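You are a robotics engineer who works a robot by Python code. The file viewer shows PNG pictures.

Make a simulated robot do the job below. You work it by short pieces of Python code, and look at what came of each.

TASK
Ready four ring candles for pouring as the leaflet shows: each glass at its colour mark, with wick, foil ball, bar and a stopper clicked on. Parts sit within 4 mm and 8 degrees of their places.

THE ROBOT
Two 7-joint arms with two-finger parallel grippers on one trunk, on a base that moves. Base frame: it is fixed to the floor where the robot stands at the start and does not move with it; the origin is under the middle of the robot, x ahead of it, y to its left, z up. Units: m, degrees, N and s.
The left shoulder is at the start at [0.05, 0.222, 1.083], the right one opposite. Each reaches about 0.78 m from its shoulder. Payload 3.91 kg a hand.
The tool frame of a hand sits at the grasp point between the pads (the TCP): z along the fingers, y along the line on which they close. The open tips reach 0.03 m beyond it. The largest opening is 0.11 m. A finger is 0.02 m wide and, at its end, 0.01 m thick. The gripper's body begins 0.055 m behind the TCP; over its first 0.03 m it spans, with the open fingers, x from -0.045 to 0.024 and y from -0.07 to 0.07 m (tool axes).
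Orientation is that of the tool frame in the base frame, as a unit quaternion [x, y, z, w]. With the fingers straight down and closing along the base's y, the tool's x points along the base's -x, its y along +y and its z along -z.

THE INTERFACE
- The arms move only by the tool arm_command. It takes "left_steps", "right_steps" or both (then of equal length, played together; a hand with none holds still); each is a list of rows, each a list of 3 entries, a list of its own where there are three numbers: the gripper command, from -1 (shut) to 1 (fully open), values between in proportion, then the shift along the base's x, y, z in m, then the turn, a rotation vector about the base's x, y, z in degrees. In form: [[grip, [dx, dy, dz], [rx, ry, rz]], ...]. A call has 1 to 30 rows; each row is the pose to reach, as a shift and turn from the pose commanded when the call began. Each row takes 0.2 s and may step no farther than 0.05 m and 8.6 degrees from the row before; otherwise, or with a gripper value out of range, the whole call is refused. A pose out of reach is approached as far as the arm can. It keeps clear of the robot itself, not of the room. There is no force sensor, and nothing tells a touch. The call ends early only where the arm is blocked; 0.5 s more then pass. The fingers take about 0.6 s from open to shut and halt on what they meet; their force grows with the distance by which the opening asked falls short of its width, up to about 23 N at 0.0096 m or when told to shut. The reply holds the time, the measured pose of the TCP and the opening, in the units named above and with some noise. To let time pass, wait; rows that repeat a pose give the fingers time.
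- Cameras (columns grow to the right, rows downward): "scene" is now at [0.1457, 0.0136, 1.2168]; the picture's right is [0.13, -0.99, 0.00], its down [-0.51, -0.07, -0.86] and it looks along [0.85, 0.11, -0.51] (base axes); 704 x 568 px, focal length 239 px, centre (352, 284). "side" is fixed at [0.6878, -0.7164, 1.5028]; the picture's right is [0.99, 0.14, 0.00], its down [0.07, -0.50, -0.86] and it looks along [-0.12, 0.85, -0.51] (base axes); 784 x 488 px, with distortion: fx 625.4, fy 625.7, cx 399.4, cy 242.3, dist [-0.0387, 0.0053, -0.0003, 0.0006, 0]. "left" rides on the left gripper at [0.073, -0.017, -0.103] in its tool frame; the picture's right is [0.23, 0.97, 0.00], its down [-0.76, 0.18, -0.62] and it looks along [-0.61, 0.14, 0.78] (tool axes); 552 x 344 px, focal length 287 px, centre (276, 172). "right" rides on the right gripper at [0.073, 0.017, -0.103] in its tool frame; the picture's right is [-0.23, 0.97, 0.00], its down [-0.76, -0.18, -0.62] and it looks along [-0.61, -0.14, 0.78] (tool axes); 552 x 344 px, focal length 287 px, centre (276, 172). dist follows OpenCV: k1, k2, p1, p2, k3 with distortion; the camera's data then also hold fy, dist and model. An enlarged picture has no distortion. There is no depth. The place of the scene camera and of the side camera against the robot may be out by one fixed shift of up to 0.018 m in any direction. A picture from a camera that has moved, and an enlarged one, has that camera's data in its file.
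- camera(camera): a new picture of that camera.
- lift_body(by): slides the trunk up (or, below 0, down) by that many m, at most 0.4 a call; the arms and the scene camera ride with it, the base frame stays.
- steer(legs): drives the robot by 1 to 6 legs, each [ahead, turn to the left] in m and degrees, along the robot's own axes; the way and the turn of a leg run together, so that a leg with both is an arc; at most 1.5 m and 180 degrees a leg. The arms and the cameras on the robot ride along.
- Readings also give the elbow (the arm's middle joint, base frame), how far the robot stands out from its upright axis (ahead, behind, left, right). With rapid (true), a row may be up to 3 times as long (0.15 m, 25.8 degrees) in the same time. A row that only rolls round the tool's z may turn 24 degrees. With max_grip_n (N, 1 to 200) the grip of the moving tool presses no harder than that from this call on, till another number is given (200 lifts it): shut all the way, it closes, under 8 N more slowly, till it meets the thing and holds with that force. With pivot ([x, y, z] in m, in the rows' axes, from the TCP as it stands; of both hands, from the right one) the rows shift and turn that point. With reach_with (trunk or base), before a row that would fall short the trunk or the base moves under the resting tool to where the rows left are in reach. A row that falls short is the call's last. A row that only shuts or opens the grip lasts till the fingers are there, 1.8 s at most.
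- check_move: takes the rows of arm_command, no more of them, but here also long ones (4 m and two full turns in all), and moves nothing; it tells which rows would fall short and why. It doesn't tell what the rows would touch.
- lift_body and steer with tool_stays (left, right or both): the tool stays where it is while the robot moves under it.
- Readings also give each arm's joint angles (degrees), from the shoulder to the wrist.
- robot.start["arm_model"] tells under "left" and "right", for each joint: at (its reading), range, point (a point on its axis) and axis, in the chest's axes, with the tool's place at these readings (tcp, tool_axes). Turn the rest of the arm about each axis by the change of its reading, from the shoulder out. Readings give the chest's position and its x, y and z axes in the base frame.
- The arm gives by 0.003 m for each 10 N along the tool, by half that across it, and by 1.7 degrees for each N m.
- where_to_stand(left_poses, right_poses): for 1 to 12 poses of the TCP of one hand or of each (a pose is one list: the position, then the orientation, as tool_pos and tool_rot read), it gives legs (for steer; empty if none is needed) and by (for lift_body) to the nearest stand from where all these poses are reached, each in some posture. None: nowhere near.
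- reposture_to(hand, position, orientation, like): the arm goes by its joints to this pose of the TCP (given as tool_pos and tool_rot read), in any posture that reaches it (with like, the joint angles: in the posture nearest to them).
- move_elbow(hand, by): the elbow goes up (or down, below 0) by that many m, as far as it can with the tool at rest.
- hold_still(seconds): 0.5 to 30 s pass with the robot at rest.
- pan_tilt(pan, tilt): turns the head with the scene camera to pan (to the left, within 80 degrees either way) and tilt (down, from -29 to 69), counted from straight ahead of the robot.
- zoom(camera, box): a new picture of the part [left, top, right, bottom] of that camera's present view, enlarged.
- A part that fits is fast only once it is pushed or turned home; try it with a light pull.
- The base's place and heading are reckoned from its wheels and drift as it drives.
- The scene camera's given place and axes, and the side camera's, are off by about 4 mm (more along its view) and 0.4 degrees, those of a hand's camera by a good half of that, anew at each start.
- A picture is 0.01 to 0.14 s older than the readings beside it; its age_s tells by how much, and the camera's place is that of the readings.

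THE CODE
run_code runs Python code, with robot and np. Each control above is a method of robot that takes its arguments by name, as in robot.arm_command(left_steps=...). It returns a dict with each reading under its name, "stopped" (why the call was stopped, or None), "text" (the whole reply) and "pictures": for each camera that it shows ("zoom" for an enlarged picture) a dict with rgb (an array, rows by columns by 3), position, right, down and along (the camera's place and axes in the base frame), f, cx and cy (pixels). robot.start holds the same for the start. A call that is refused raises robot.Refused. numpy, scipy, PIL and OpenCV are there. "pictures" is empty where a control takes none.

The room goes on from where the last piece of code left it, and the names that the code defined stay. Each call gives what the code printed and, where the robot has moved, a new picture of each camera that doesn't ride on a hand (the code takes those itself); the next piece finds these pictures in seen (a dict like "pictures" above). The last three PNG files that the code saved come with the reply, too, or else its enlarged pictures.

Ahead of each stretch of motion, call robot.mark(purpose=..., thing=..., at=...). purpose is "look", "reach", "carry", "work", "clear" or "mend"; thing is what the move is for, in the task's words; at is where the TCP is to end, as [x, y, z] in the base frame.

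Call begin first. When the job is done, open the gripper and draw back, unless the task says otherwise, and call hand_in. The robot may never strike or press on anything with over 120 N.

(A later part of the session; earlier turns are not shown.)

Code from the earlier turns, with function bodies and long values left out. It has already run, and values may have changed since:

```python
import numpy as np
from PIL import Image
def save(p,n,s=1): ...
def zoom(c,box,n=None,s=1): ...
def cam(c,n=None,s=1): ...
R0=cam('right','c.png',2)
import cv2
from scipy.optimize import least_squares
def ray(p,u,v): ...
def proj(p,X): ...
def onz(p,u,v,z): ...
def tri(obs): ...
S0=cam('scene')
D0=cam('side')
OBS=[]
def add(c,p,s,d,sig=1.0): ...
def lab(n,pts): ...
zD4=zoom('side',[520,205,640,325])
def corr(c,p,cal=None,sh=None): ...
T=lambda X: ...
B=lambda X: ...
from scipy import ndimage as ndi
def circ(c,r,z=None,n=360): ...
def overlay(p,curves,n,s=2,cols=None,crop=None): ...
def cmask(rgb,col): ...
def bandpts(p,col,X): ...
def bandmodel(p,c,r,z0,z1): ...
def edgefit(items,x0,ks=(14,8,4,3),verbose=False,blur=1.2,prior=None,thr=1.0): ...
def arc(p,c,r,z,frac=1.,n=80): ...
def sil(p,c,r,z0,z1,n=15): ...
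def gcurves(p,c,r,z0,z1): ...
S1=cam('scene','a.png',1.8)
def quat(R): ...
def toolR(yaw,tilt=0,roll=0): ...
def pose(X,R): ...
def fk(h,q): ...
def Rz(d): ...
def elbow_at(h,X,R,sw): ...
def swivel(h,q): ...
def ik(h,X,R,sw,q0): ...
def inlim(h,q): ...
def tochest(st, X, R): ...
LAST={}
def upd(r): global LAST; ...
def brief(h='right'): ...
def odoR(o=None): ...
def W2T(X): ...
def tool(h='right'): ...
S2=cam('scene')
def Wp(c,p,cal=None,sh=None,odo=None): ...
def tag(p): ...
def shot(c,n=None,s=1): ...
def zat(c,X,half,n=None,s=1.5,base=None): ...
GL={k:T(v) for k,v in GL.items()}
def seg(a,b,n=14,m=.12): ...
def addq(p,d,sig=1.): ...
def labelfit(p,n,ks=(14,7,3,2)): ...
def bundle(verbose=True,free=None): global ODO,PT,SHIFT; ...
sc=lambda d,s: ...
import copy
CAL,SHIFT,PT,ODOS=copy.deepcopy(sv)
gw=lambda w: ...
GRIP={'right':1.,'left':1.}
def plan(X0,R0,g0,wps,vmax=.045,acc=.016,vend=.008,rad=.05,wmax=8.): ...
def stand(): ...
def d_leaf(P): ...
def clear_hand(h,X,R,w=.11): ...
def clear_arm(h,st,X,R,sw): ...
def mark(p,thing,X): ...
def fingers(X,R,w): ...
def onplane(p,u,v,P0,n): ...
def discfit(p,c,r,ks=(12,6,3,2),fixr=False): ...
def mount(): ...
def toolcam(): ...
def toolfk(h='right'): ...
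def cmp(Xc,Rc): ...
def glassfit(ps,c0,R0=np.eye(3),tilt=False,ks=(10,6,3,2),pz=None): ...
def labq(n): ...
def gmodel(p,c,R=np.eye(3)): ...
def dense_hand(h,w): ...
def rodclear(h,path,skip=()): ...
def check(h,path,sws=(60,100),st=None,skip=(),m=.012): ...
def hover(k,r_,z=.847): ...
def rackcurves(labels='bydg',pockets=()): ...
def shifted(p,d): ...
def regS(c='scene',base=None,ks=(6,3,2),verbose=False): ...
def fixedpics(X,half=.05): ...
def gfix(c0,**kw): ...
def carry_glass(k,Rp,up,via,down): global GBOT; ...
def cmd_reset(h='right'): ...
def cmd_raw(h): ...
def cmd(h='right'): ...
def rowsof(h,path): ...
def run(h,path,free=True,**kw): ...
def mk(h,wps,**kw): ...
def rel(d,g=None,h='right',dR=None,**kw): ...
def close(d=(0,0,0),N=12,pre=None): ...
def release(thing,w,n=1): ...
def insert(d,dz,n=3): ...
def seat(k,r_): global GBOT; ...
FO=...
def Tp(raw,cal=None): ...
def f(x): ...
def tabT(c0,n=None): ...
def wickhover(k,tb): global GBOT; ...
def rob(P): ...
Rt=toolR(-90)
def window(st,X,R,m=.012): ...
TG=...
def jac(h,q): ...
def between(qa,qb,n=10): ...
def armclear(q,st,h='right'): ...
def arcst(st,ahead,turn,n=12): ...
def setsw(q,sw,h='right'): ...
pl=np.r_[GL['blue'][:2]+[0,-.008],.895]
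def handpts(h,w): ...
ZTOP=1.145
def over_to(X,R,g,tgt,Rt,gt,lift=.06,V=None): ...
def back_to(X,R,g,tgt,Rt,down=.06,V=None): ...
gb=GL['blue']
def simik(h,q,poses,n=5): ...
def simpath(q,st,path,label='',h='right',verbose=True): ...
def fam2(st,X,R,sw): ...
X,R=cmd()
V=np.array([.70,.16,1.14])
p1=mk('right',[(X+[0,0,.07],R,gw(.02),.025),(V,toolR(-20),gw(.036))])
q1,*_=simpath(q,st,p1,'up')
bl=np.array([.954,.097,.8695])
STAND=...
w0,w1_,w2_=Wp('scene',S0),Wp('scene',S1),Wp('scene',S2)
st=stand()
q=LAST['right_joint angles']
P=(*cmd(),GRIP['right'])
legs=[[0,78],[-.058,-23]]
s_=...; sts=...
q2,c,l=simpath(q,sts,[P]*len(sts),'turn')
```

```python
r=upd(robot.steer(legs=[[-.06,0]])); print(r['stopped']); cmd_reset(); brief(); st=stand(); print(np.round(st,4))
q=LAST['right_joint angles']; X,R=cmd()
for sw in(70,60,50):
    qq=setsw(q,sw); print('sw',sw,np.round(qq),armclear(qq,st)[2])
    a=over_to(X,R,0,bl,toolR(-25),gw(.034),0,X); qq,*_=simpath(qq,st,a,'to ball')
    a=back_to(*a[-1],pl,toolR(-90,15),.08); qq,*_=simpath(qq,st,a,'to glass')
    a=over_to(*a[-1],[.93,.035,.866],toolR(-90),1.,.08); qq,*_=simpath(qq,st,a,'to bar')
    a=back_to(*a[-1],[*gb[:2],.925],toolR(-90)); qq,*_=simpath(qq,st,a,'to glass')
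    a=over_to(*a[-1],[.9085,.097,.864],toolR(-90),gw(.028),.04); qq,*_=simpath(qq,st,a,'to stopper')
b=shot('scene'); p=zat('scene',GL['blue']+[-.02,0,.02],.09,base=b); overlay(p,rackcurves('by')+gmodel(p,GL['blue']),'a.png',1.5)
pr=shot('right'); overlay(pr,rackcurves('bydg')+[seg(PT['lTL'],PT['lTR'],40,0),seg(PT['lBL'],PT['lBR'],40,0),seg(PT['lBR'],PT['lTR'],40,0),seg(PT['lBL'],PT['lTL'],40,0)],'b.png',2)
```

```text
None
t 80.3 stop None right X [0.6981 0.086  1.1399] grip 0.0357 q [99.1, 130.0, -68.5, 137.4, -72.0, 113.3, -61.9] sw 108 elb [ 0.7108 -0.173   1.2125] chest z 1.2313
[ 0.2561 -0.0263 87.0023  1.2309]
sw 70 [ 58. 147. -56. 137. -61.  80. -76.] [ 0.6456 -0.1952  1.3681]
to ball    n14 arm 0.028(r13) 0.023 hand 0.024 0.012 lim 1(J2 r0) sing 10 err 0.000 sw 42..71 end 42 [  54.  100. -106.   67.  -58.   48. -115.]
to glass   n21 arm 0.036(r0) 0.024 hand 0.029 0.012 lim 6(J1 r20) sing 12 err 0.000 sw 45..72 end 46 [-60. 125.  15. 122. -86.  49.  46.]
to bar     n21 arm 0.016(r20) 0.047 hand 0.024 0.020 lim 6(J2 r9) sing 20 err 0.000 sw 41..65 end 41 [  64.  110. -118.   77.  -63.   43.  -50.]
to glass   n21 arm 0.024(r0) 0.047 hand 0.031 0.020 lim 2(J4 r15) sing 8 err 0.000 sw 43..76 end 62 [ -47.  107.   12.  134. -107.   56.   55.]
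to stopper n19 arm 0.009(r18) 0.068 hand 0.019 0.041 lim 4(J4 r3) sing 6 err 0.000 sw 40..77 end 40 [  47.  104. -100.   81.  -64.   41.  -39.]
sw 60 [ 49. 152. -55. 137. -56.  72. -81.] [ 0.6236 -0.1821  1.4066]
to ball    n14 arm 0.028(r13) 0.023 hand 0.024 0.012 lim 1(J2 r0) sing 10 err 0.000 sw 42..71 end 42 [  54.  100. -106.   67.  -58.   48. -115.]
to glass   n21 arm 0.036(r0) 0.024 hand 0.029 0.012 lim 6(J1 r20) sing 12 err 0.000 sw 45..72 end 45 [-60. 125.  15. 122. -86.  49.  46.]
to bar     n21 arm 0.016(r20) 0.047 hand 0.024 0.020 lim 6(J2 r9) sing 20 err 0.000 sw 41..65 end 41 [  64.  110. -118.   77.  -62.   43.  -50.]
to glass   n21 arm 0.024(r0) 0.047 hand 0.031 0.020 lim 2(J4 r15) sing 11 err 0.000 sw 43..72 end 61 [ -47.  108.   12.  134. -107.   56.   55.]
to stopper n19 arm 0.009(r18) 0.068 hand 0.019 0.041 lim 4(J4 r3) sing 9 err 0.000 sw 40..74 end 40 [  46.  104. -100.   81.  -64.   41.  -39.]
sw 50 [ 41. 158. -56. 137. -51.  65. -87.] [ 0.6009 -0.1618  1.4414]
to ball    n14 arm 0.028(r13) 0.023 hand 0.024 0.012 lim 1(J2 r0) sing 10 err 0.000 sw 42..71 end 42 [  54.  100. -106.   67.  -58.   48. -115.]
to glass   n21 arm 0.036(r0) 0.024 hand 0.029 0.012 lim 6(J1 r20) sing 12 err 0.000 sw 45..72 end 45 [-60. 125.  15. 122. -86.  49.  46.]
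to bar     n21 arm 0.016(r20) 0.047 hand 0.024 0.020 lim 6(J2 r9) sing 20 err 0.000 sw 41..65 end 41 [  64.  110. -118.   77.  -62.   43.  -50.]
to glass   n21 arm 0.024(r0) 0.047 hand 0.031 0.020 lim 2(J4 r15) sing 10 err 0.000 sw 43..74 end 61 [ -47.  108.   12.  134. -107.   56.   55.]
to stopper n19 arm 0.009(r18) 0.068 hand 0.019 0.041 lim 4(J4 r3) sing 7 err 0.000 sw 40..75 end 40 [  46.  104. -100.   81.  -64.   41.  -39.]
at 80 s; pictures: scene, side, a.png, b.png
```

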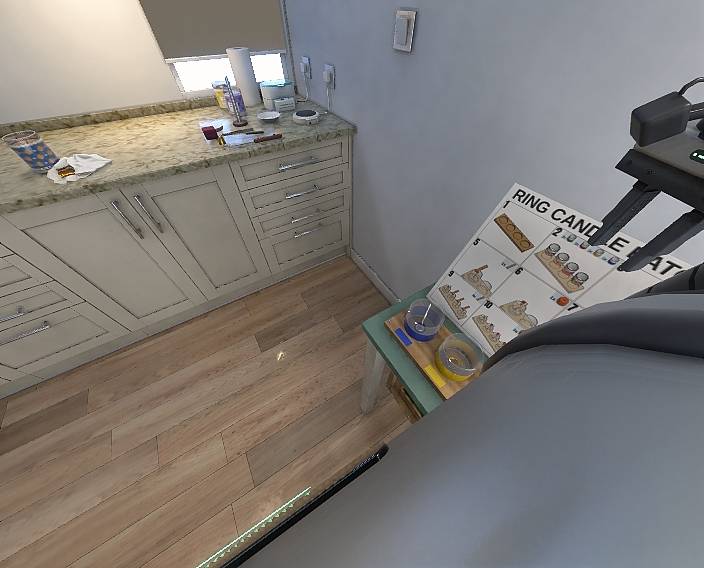

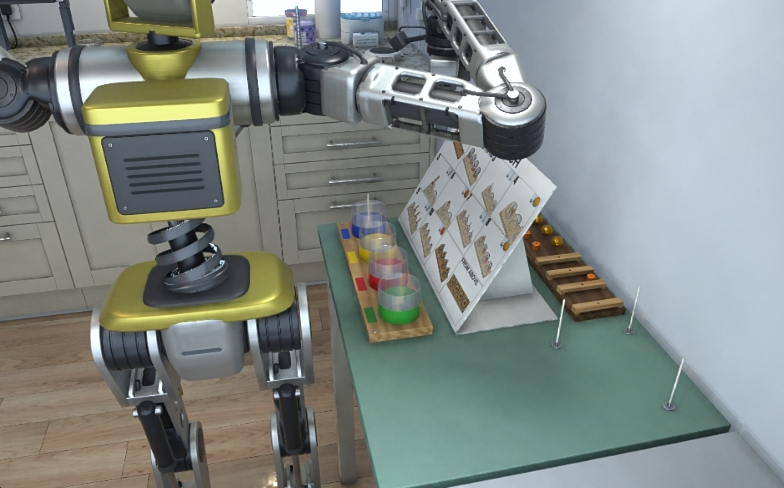

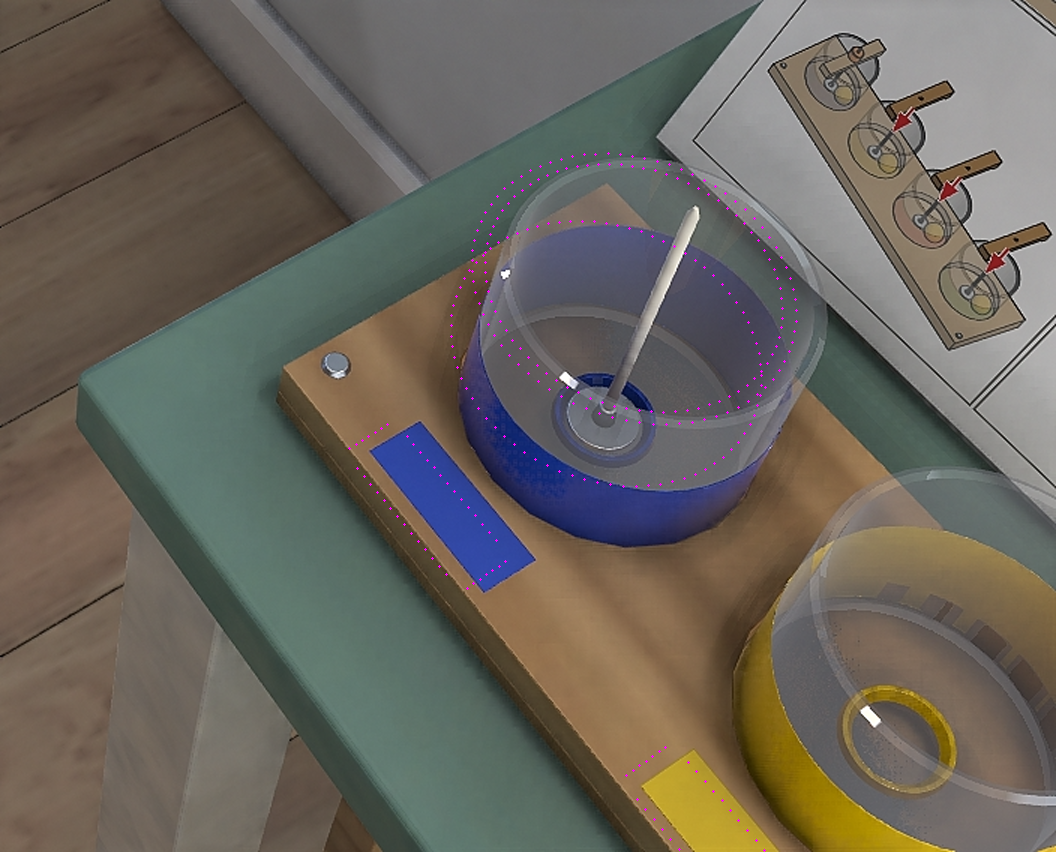

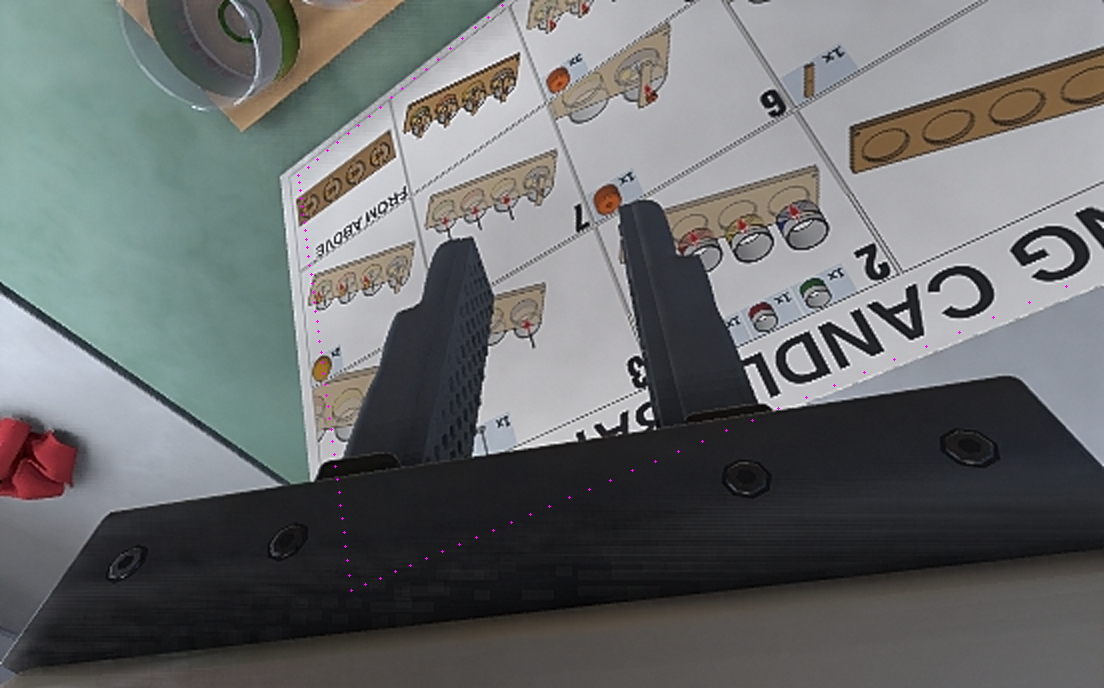

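```python
addq(p,sc({'rFL':(283,367),'rBL':(608,184),'lBL':(657,135),'sB':(336,365),**lab('b',[(370,451),(484,593),(536,560),(420,421)]),'yFL':(641,788),'yBL':(695,750)},1.5))
addq(pr,sc({'rBR':(241,131),'lBR':(280,178)},2),.6)
addq(b,{'lTL':(515,183)},.6)
sv=(copy.deepcopy(CAL),SHIFT.copy(),copy.deepcopy(PT),copy.deepcopy(ODOS))
SHIFT_ROBOT=False; bundle(); r0=(copy.deepcopy(CAL),SHIFT.copy(),copy.deepcopy(PT),copy.deepcopy(ODOS)); print(ODOS,PT['bFL'],PT['gFR'])
CAL,SHIFT,PT,ODOS=copy.deepcopy(sv)
SHIFT_ROBOT=True; bundle(); r1=(copy.deepcopy(CAL),SHIFT.copy(),copy.deepcopy(PT),copy.deepcopy(ODOS)); print(ODOS,PT['bFL'],PT['gFR'],sv[2]['bFL'],sv[2]['gFR'])
CAL,SHIFT,PT,ODOS=copy.deepcopy(sv); SHIFT_ROBOT=False; ODO=ODOS[STAND]
za=tag(zoom('scene',[280,45,398,140],'a.png',1.5)); zb=tag(zoom('side',[340,0,470,82],'b.png',1.5))
```

```text
cost 31.284963349416437 rms 0.4136745093322087 shift [ 0.0046 -0.0069 -0.0083] odo [ 9.6819 -9.559  -0.1755 43.5305]
scene [0.3558 1.4645 5.1329] [-0.436   0.0814  0.1661]
side [-2.6593 -0.5721  0.9031] [ 0.3169 -0.0493 -0.5167]
left [ 1.0643 -0.3094 -2.2861] [0.0904 0.0633 0.1718]
right [-0.7227 -0.4597 -0.3275] [ 0.0315  0.0133 -0.0316]
{0: array([0., 0., 0., 0.]), 1: array([ 0.0047, -0.003 , -0.0006,  0.0171]), 2: array([ 0.0097, -0.0096, -0.0002,  0.0435])} [0.5255 0.2528 0.8416] [ 0.5254 -0.0832  0.8416]
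cost 40.58923227236842 rms 0.4366594247814279 shift [-0.001   0.0027 -0.0046] odo [  8.8593 -14.4675  -0.7426  46.2336]
scene [6.7606 2.4043 8.7301] [-0.3448  0.1992  0.1569]
side [-1.9486  1.3876 -3.57  ] [ 0.1714 -0.0077 -0.4761]
left [ 2.349  -0.7376 -4.2782] [0.0967 0.1094 0.2107]
right [ 0.4194 -1.9502 -2.7423] [-0.0234  0.1613 -0.0097]
{0: array([0., 0., 0., 0.]), 1: array([ 0.0053, -0.0027, -0.0004,  0.017 ]), 2: array([ 0.0089, -0.0145, -0.0007,  0.0462])} [0.5237 0.2541 0.8448] [ 0.5234 -0.0802  0.8448] [0.5269 0.2521 0.8412] [ 0.5263 -0.0839  0.8411]
at 80 s; pictures: a.png, b.png
```

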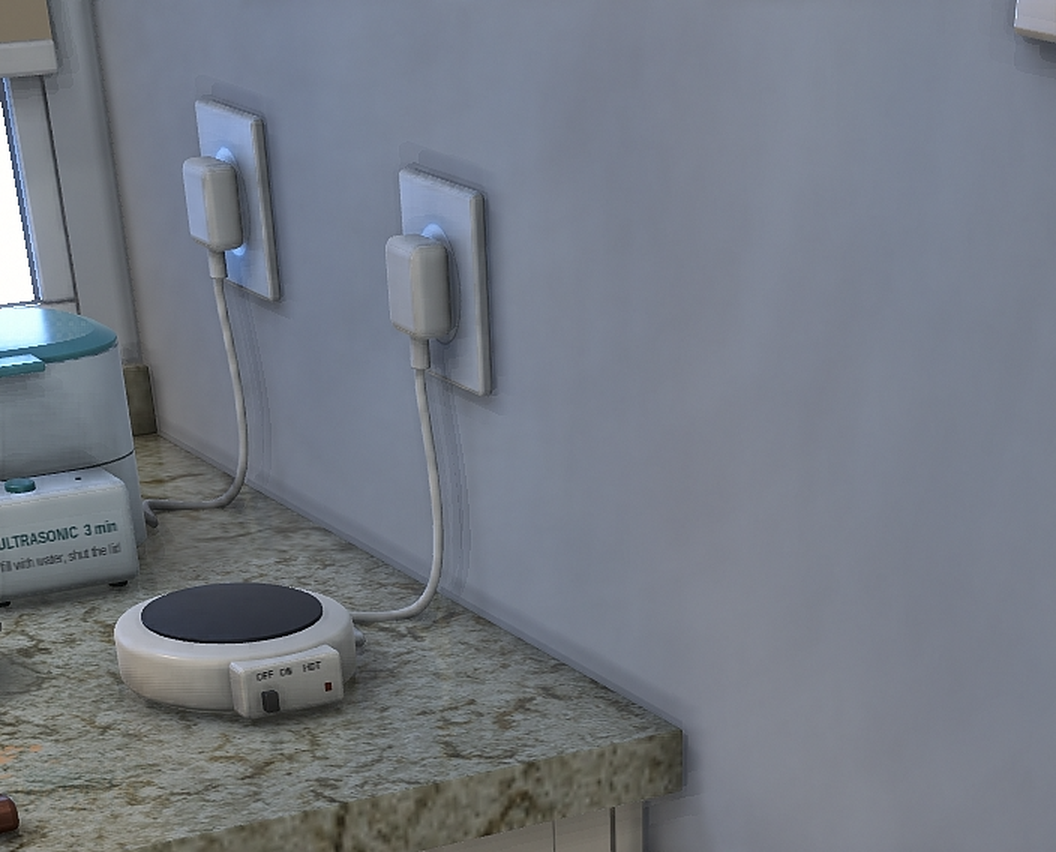

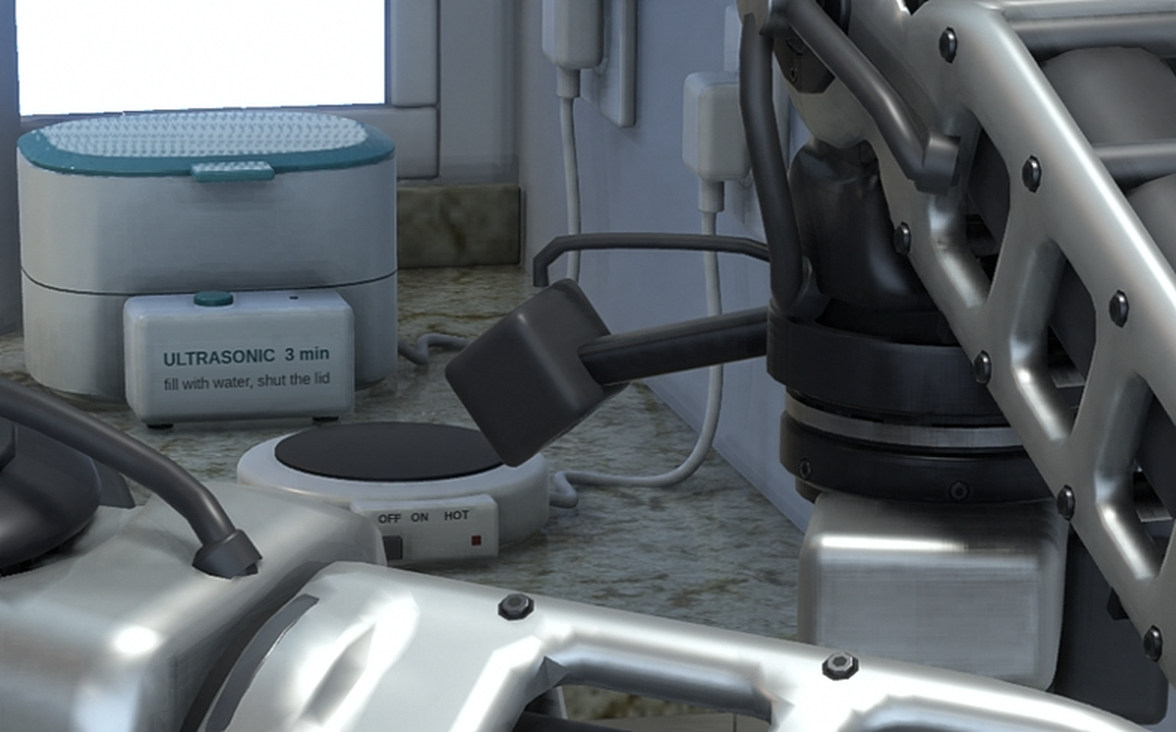

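```python
def locate(verbose=True):
    global ODO
    ob=[o for o in OBS if o[0]!='side' and o[1]['stand']==STAND]; o0=ODOS[STAND].copy()
    f=lambda x:np.concatenate([(proj(Wp(c,p,odo=x),PT[k])[0]-[u,v])/s for c,p,k,u,v,s in ob]+[(x-o0)/[.02,.02,.0004,.04]])
    s=least_squares(f,o0,x_scale=.001,loss='soft_l1'); ODOS[STAND]=s.x; ODO=s.x
    if verbose: print('odo',s.x*1000,'rms',np.sqrt((s.fun[:-4]**2).mean()),'stand',np.round(stand(),4))
locate()
A_,B_=Wp('scene',za),Wp('side',zb); D0w=Wp('side',dict(D0,stand=0))
print(tri([(A_,281/1.5,298/1.5),(B_,636/1.5,124/1.5)]),tri([(A_,158/1.5,433/1.5),(B_,521/1.5,264/1.5)]),tri([(A_,682/1.5,729/1.5),(D0w,440.5,69.5)]))
print(tool()[0])
```

```text
odo [ 10.0838 -12.3738  -1.4975  44.0404] rms 1.3342025039161132 stand [ 0.2592 -0.0307 88.6925  1.2298]
(array([1.0208, 1.6649, 1.0188]), array([0.0015, 0.0015])) (array([1.0189, 1.8973, 0.9103]), array([0.0018, 0.0018])) (array([1.0141, 1.1856, 0.9146]), array([0.0021, 0.0021]))
[0.6977 0.0946 1.1388]
at 80 s; pictures: none, as the robot has not moved
```

```python
ODOS[STAND][2]=-.0005
r=upd(robot.move_elbow(hand='right',by=.15)); print(r['text'][-150:]); brief()
st=stand(); q=LAST['right_joint angles']; X,R=cmd(); Rb=toolR(-12)
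a=plan(X,R,GRIP['right'],[(np.array([.94,bl[1],ZTOP]),Rb,gw(.036),.05),(np.array([.945,bl[1],.99]),Rb,gw(.036))],vend=.012)
qq,c,l=simpath(q,st,a,'to ball'); simpath(qq,st,plan(*a[-1],[(bl,Rb,None)]),'down')
def reach_ok(path,h='right'):
    sub=path if len(path)<=30 else [path[i] for i in np.linspace(0,len(path)-1,30).round().astype(int)]
    t=robot.check_move(**{h+'_steps':rowsof(h,sub)})['text']
    if not t.startswith('every'): print(t)
    return t.startswith('every')
if c>.012 and reach_ok(a):
    run('right',a); brief(); print(armclear(LAST['right_joint angles'],stand()))
    pr=shot('right','a.png',2); zat('side',[.92,.1,.98],.16,'b.png',1.5)
```

```text
position: [0.2469, 0.0675, 1.2303]
chest axes: [[-0.292, 0.9564, 0.0001], [-0.9564, -0.292, 0.0002], [0.0002, 0.0, 1.0]]
head pan, tilt: [-29.9, 50.1]
t 82.0 stop None right X [0.6979 0.0948 1.1398] grip 0.0357 q [60.0, 145.9, -55.8, 137.3, -61.6, 82.4, -75.1] sw 72 elb [ 0.657  -0.1881  1.3611] chest z 1.2303
to ball    n11 arm 0.093(r10) 0.032 hand 0.024 0.024 lim 1(J2 r0) sing 27 err 0.000 sw 62..75 end 62 [  61.  117.  -90.   81.  -72.   67. -119.]
down       n5 arm 0.028(r4) 0.023 hand 0.023 0.015 lim 32(J2 r0) sing 13 err 0.000 sw 44..60 end 44 [  64.  103. -114.   68.  -61.   48. -126.]
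t 84.5 stop None right X [0.944  0.0984 0.9891] grip 0.0357 q [63.6, 116.8, -90.5, 81.2, -73.7, 68.2, -118.3] sw 64 elb [ 0.7562 -0.0953  1.2791] chest z 1.2302
(np.float64(0.09071246166297187), np.float64(0.03311536389656393), array([ 0.7556, -0.0943,  1.2813]))
at 85 s; pictures: scene, side, a.png, b.png
```

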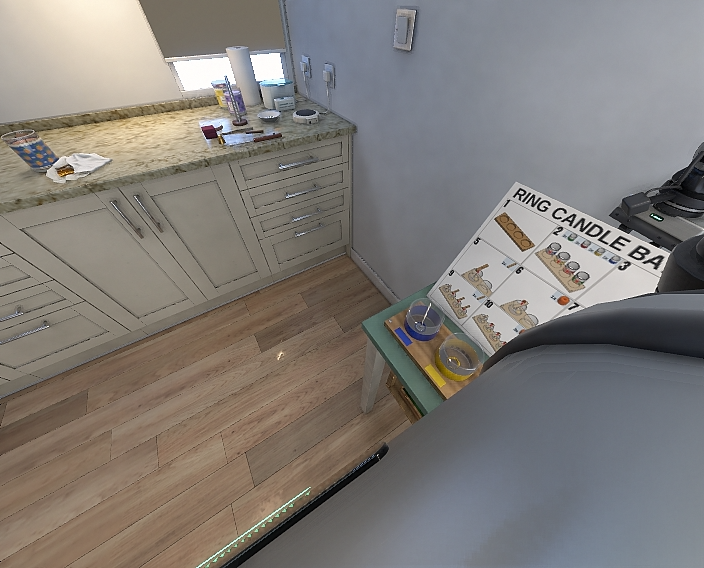

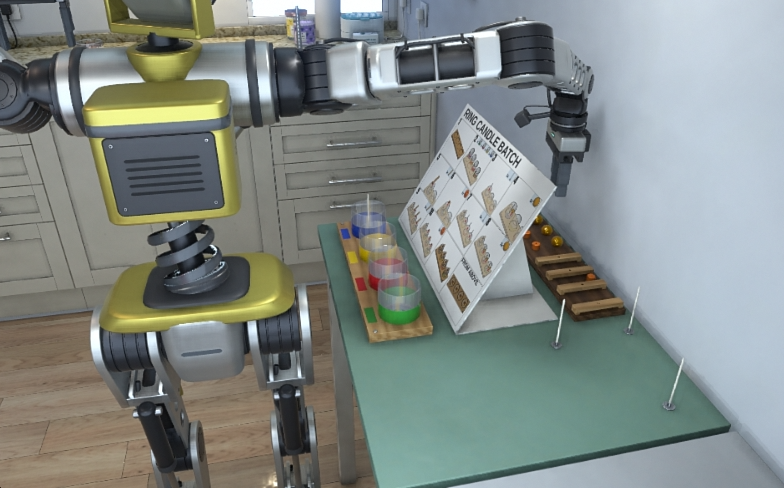

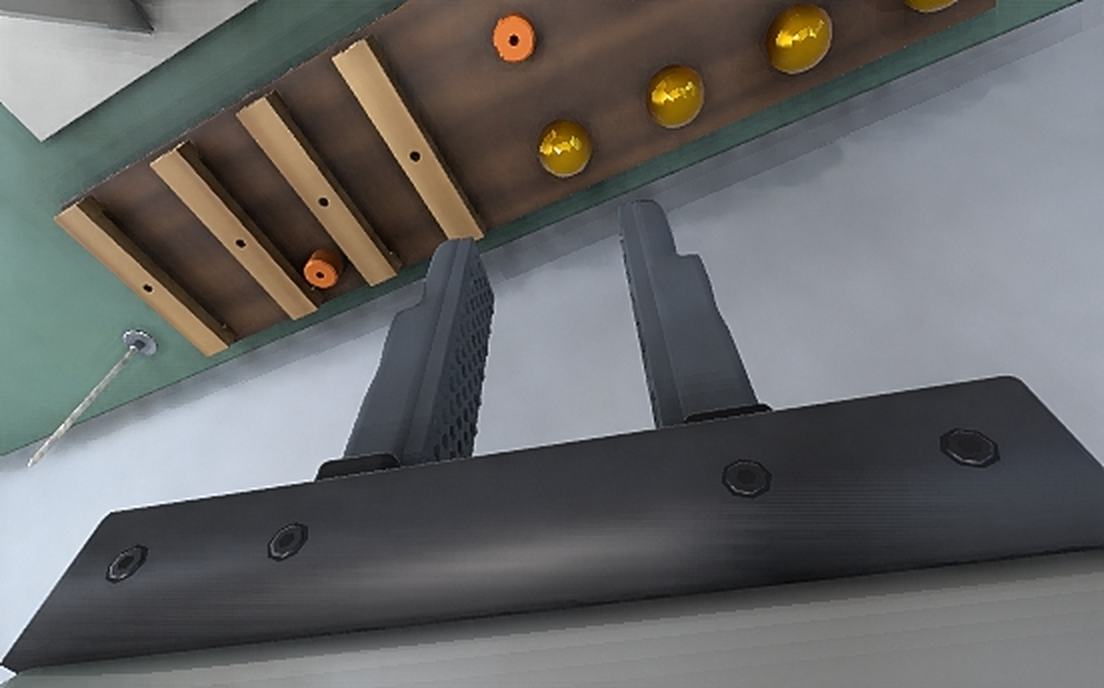

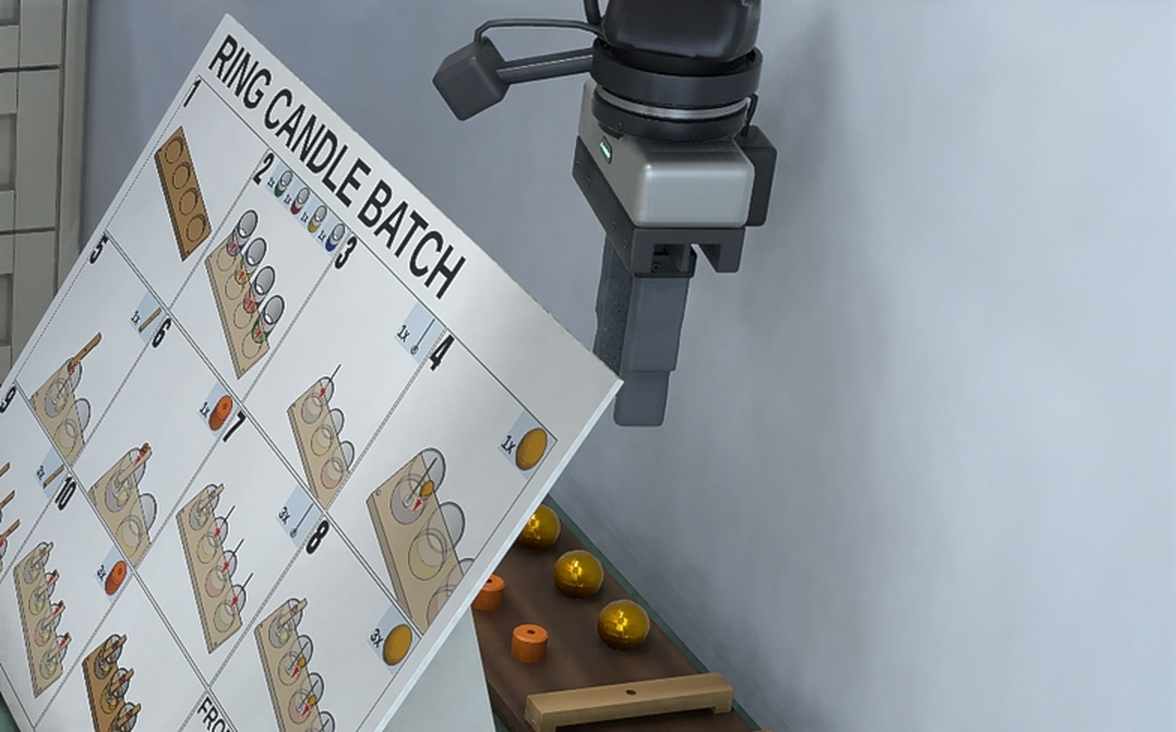

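```python
def sphere_curve(p,c,r,n=60):
    o=p['position'];d=c-o;L=np.linalg.norm(d);d=d/L;e1=np.cross(d,p['down']);e1/=np.linalg.norm(e1);e2=np.cross(d,e1);a=np.linspace(0,2*np.pi,n,endpoint=False)
    return c-d*r*r/L+r*np.sqrt(1-r*r/L/L)*(np.cos(a)[:,None]*e1+np.sin(a)[:,None]*e2)
def blob(p,uv,rad,dark=True):
    """centroid of the dark hole near uv"""
    g=p['rgb'].astype(float).mean(2); yy,xx=np.mgrid[:g.shape[0],:g.shape[1]]; m=np.hypot(xx+.5-uv[0],yy+.5-uv[1])<rad
    gs=cv2.GaussianBlur(g,(0,0),1.5); lo=gs[m].min(); hi=np.median(gs[m]); l,n=ndi.label((gs<(lo+hi)/2)&m); i=l[m][gs[m].argmin()]
    k=ndi.binary_fill_holes(l==i); return np.array([xx[k].mean()+.5,yy[k].mean()+.5]),k.sum()
hp={'bar1':(148,288),'bar2':(240,243),'bar3':(323,202),'bar4':(415,156),'stx':(319,275),'st1':(513,40),'ball1':(566,149),'ball2':(676,96),'ball3':(799,38)}
sp={'bar1':(699,598),'bar2':(601,482),'bar3':(527,396),'bar4':(457,315),'stx':(655,430),'st1':(319,232),'ball1':(447,222),'ball2':(384,152),'ball3':(326,87)}
c4=Wp('side',dict(zD4,stand=0)); TR={}; M={}
bD=shot('side')
for k in hp:
    X0,e=tri([(pr,hp[k][0]/2,hp[k][1]/2),(c4,sp[k][0]/1.5,sp[k][1]/1.5)]); M[k]=[]
    for c,b,uv,p0 in(('right',pr,np.array(hp[k])/2,pr),('side',bD,np.array(sp[k])/1.5,c4)):
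        Xk=onz(p0,*uv,X0[2]); p=zat(c,Xk,.02,base=b); u=proj(p,Xk)[0]
        if k.startswith('ball'):
            x,e2=edgefit([(p,lambda x:[sphere_curve(p,np.r_[x[:2],X0[2]],x[2])])],[*Xk[:2],.011],ks=(8,4,3)); u=proj(p,np.r_[x[:2],X0[2]])[0]; info=x[2]
        else:
            u,area=blob(p,u,.005*p['f']/np.linalg.norm(Xk-p['position'])); d=Xk-p['position']; L=np.linalg.norm(d); info=np.sqrt(area*(d@p['along']/L)**3/np.pi/(abs(d[2])/L))*L/p['f']
        M[k].append((p,u,info))
    print(k,*tri([(p,*u) for p,u,_ in M[k]]),[round(m[2]*1000,2) for m in M[k]])
pw=zat('right',PT['w3'],.025,'a.png',2,base=pr); cw=discfit(pw,onz(pr,70,171,.8252),.009,ks=(8,4,3)); print('w3',cw[0]-PT['w3'],cw[1:])
zat('right',[.945,-.03,.85],.04,'b.png',2,base=pr); zat('side',[.93,-.11,.85],.03,'c.png',1.5);
```

```text
bar1 [ 0.9338 -0.1224  0.8472] [0.0006 0.0006] [np.float64(2.18), np.float64(2.01)]
bar2 [ 0.934  -0.0611  0.8474] [0.0007 0.0007] [np.float64(2.15), np.float64(1.99)]
bar3 [ 0.9337 -0.0117  0.8474] [0.0008 0.0008] [np.float64(2.17), np.float64(1.88)]
bar4 [0.9334 0.0379 0.8476] [0.0008 0.0008] [np.float64(2.16), np.float64(2.06)]
stx [ 0.9641 -0.0383  0.8476] [0.0006 0.0006] [np.float64(1.85), np.float64(1.8)]
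st1 [0.9114 0.0971 0.8476] [0.0009 0.0009] [np.float64(1.87), np.float64(1.81)]
ball1 [0.9586 0.0982 0.8452] [0.0012 0.0012] [np.float64(10.85), np.float64(11.87)]
ball2 [0.9574 0.1466 0.8458] [0.0011 0.0011] [np.float64(11.79), np.float64(11.82)]
ball3 [0.9578 0.1953 0.8472] [0.0001 0.0001] [np.float64(11.77), np.float64(9.75)]
w3 [ 0.0003 -0.0014  0.0002] (np.float64(0.00896437172093259), np.float64(0.22712711568065203))
at 85 s; pictures: a.png, b.png, c.png
```

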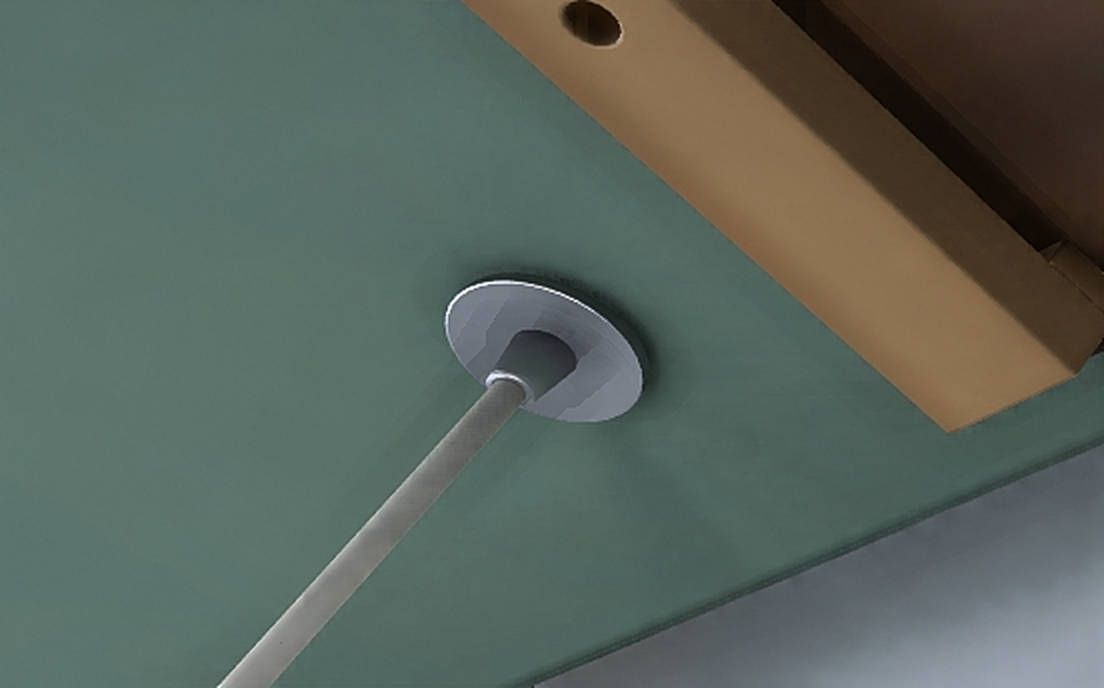

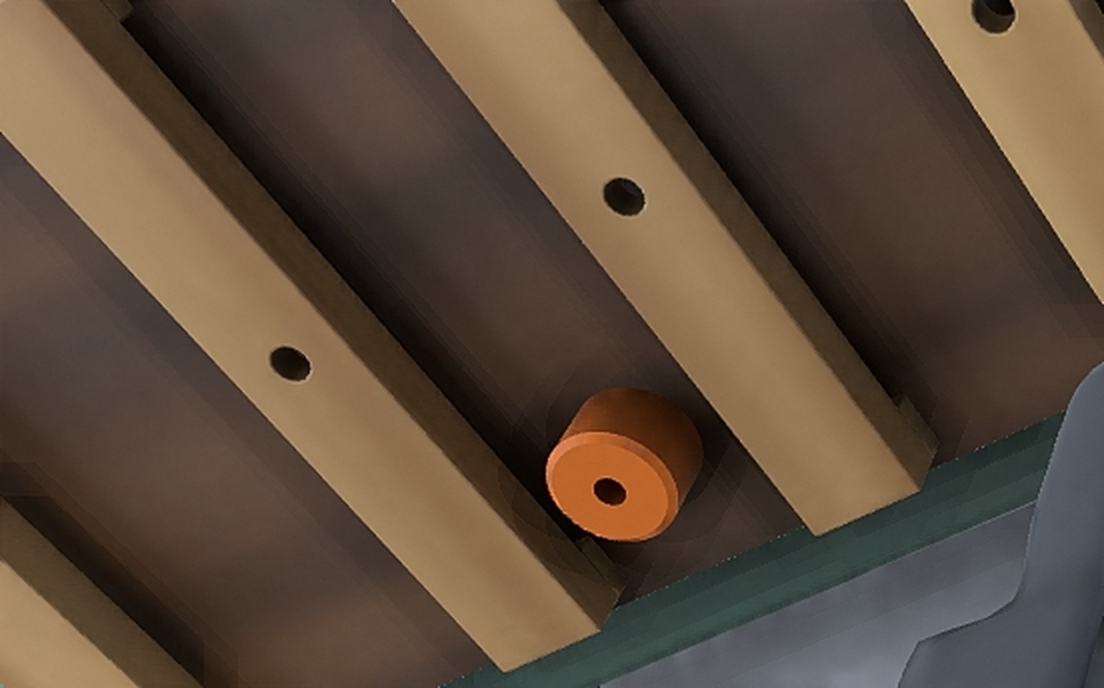

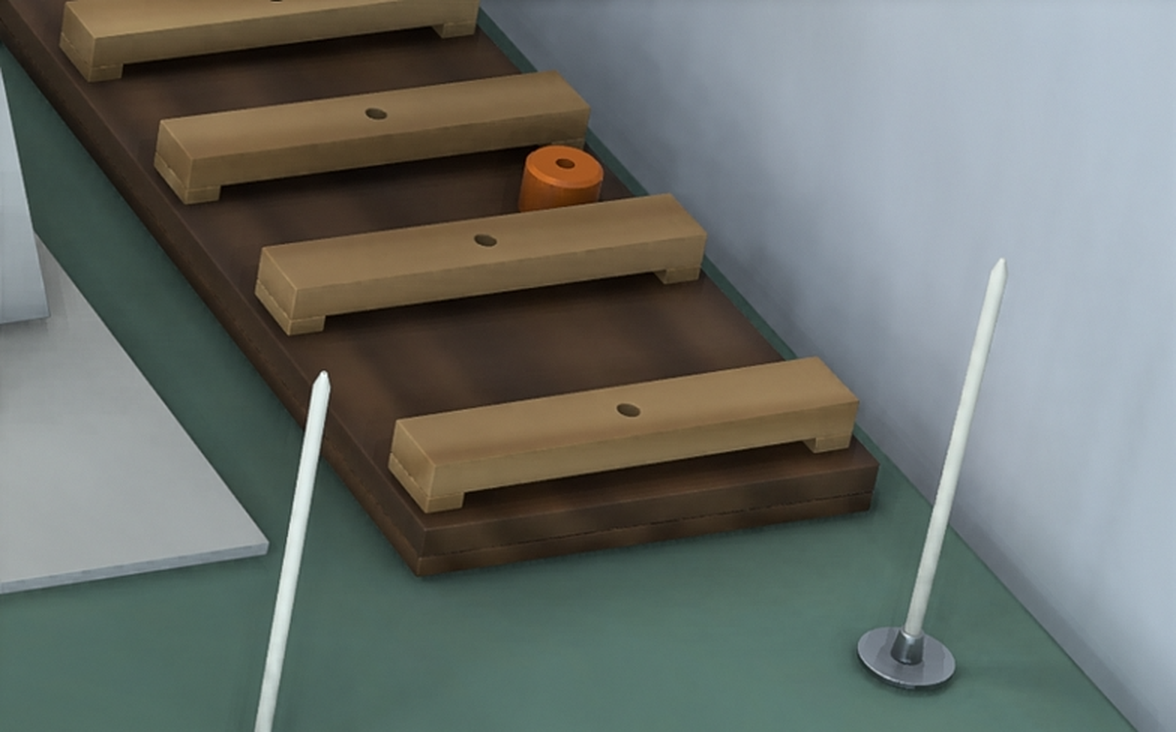

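```python
p=zat('side',[.93,-.11,.85],.03); zt=.8478
cs=[onz(p,u/1.5,v/1.5,zt) for u,v in[(435,463),(859,401),(817,357),(396,420)]]; print(np.array(cs),'len',np.linalg.norm(cs[1]-cs[0]),'wid',np.linalg.norm(cs[3]-cs[0]))
for n,(u,v) in{'foot bottom':(427,514),'body bottom':(430,498),'foot inner top':(465,492),'tray top corner':(424,531),'tray bottom':(420,576)}.items():
    print(n,onplane(p,u/1.5,v/1.5,cs[0],np.array([0,1.,0])))
q=Tp(FO[4][0])
for u,v in[(647,302),(700,291),(725,300),(738,330),(752,392),(793,394),(822,490),(860,570),(893,672)]:
    a=onplane(q,u/2,v/2,np.array([.0095,0,0]),np.array([1.,0,0])); print((u,v),'thick %.4f z %.4f'%(a[1]-.01525,a[2]))
X,R=toolcam(); zat('right',X+R@[0,0,.012],.022,'a.png',2); zat('side',X+R@[0,0,0],.02,'b.png',1.5)
pf=zat('side',X+R@[0,0,0],.02); ww=LAST['right_grip_width']
def fbox(w,hx,t0,t1,z0,z1): return [np.array([[x,y*(w/2+t),z] for x in np.linspace(-hx,hx,9) for z in(z0,z1) for t in(t1,)]) for y in(-1,)]
overlay(pf,[C@R.T+X for C in fbox(ww,.01,0,.01,.005,.0253)+fbox(ww,.011,0,.015,-.04,.005)],'b.png',1.5)
```

```text
[[ 0.887  -0.1313  0.8478]
 [ 0.9792 -0.1301  0.8478]
 [ 0.9789 -0.1146  0.8478]
 [ 0.8861 -0.1165  0.8478]] len 0.09220909824752442 wid 0.014818381924293104
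foot bottom [ 0.8874 -0.1313  0.8354]
body bottom [ 0.8874 -0.1313  0.8393]
foot inner top [ 0.8948 -0.1313  0.8396]
tray top corner [ 0.8874 -0.1313  0.8312]
tray bottom [ 0.8884 -0.1313  0.82  ]
(647, 302) thick 0.0009 z 0.0262
(700, 291) thick 0.0079 z 0.0262
(725, 300) thick 0.0106 z 0.0222
(738, 330) thick 0.0111 z 0.0138
(752, 392) thick 0.0106 z -0.0009
(793, 394) thick 0.0147 z -0.0029
(822, 490) thick 0.0143 z -0.0207
(860, 570) thick 0.0151 z -0.0329
(893, 672) thick 0.0149 z -0.0453
at 85 s; pictures: a.png, b.png
```

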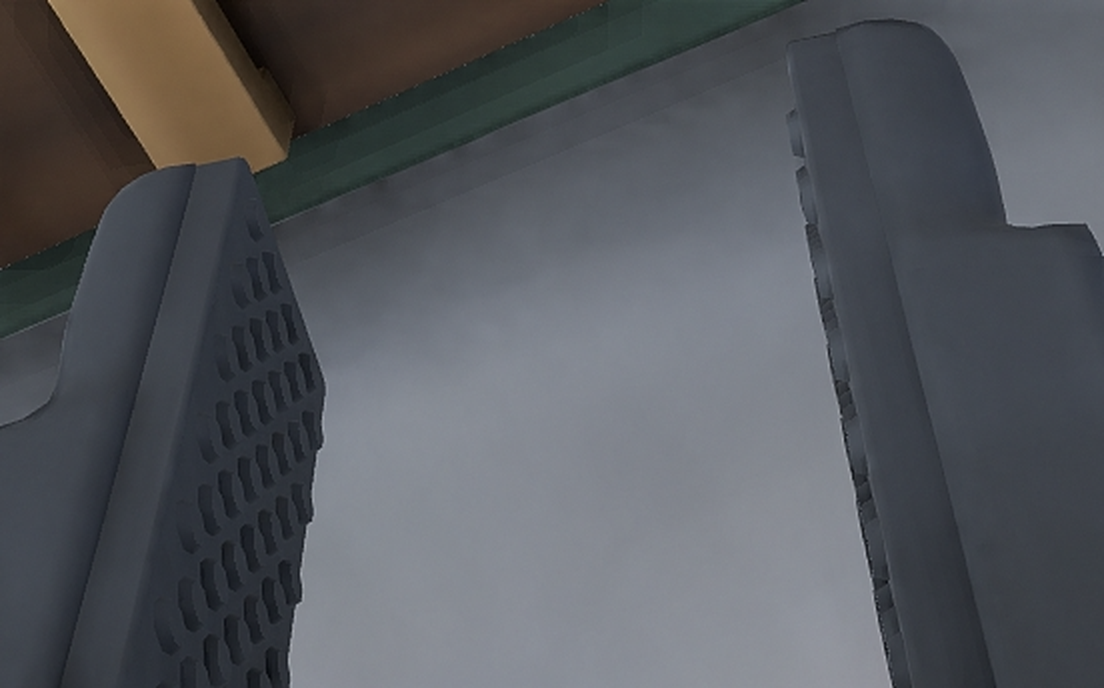

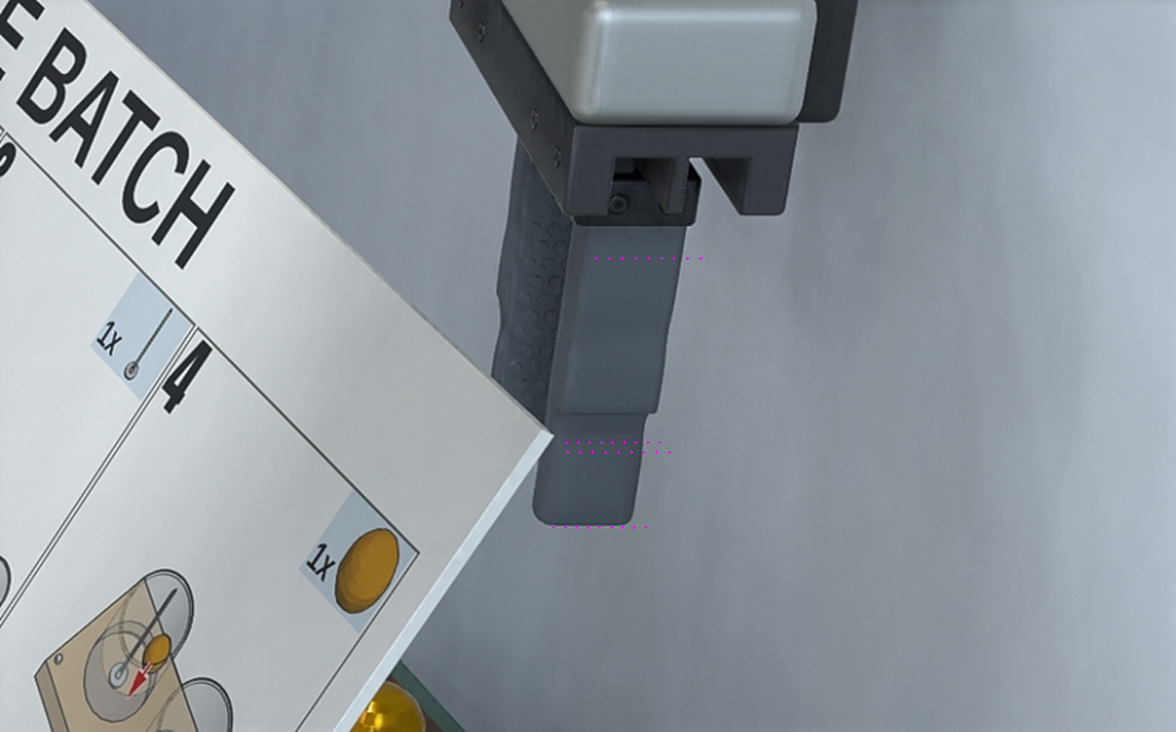

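```python
RB=.0118
def ballfit(c0,fixz=False,n=None,ks=(16,8,4,3),half=.025):
    p=zat('right',c0,half); uv=goldc(p,c0)
    if uv is not None: c0=onz(p,*uv,c0[2])
    x,e=edgefit([(p,lambda x:[sphere_curve(p,x,RB,90)])],c0,ks=ks,prior=lambda x:(x[2]-c0[2])*(1e4 if fixz else 30))
    if n: overlay(p,[sphere_curve(p,x,RB)],n,2)
    return x,e,p
def goldc(p,c0):
    h,s,v=cv2.split(cv2.cvtColor(p['rgb'],cv2.COLOR_RGB2HSV).astype(int)); m=ndi.binary_fill_holes(ndi.binary_closing((h>14)&(h<34)&(s>170)&(v>50),iterations=3))
    l,n=ndi.label(m); u=proj(p,c0)[0]; rp=RB*p['f']/((c0-p['position'])@p['along']); best=None
    for i in range(1,n+1):
        k=l==i
        if k.sum()<.75*np.pi*rp*rp or k.sum()>1.6*np.pi*rp*rp: continue
        c=np.array(ndi.center_of_mass(k))[::-1]+.5
        if np.linalg.norm(c-u)<1.2*rp: best=c
    return best
def w2tool(p,X):
    """a point fitted in a hand picture -> tool frame, through the camera's own axes"""
    q=Tp(p['raw']); d=np.asarray(X)-p['position']
    return q['position']+sum((d@p[k])*q[k] for k in('right','down','along'))
b1,e,p=ballfit(np.array([.958,.098,.8467]),True); bt=w2tool(p,b1); print(b1,e,bt)
BT=np.array([-.006,0,.0215]); X,R=cmd(); Xm,Rm=toolcam(); d=Rm@(bt-BT); print(d,X+d)
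a=plan(X,R,GRIP['right'],[(X+d+[0,0,.05],R,None,.03),(X+d,R,None)],vmax=.035,vend=.005)
qq,c,l=simpath(LAST['right_joint angles'],stand(),a,'down')
if c>.012 and reach_ok(a):
    mark('reach','foil ball',X+d); run('right',a); brief(); print(armclear(LAST['right_joint angles'],stand()))
    b1,e,p=ballfit(b1,n='a.png'); bt=w2tool(p,b1); print(b1,e,bt)
    zat('side',[.88,.1,1.0],.18,'b.png',1.5); zat('side',b1,.03,'c.png',1.5)
```

```text
[0.9583 0.0971 0.8467] 0.7605572124354084 [-0.0144  0.0017  0.1402]
[ 0.0085  0.0002 -0.1187] [0.953  0.0979 0.8708]
down       n6 arm 0.027(r5) 0.024 hand 0.023 0.016 lim 31(J2 r0) sing 13 err 0.000 sw 46..62 end 46 [  67.  103. -115.   69.  -63.   49. -126.]
t 86.0 stop None right X [0.9533 0.0959 0.8714] grip 0.0357 q [68.9, 103.1, -116.7, 68.3, -62.8, 49.4, -125.8] sw 46 elb [ 0.7745 -0.0421  1.2402] chest z 1.2325
(np.float64(0.027199104112777456), np.float64(0.023501535875195698), array([ 0.7759, -0.0401,  1.2416]))
[0.9575 0.0978 0.8446] 0.47995694270801464 [-0.0051  0.0012  0.025 ]
at 86 s; pictures: scene, side, a.png, b.png, c.png
```

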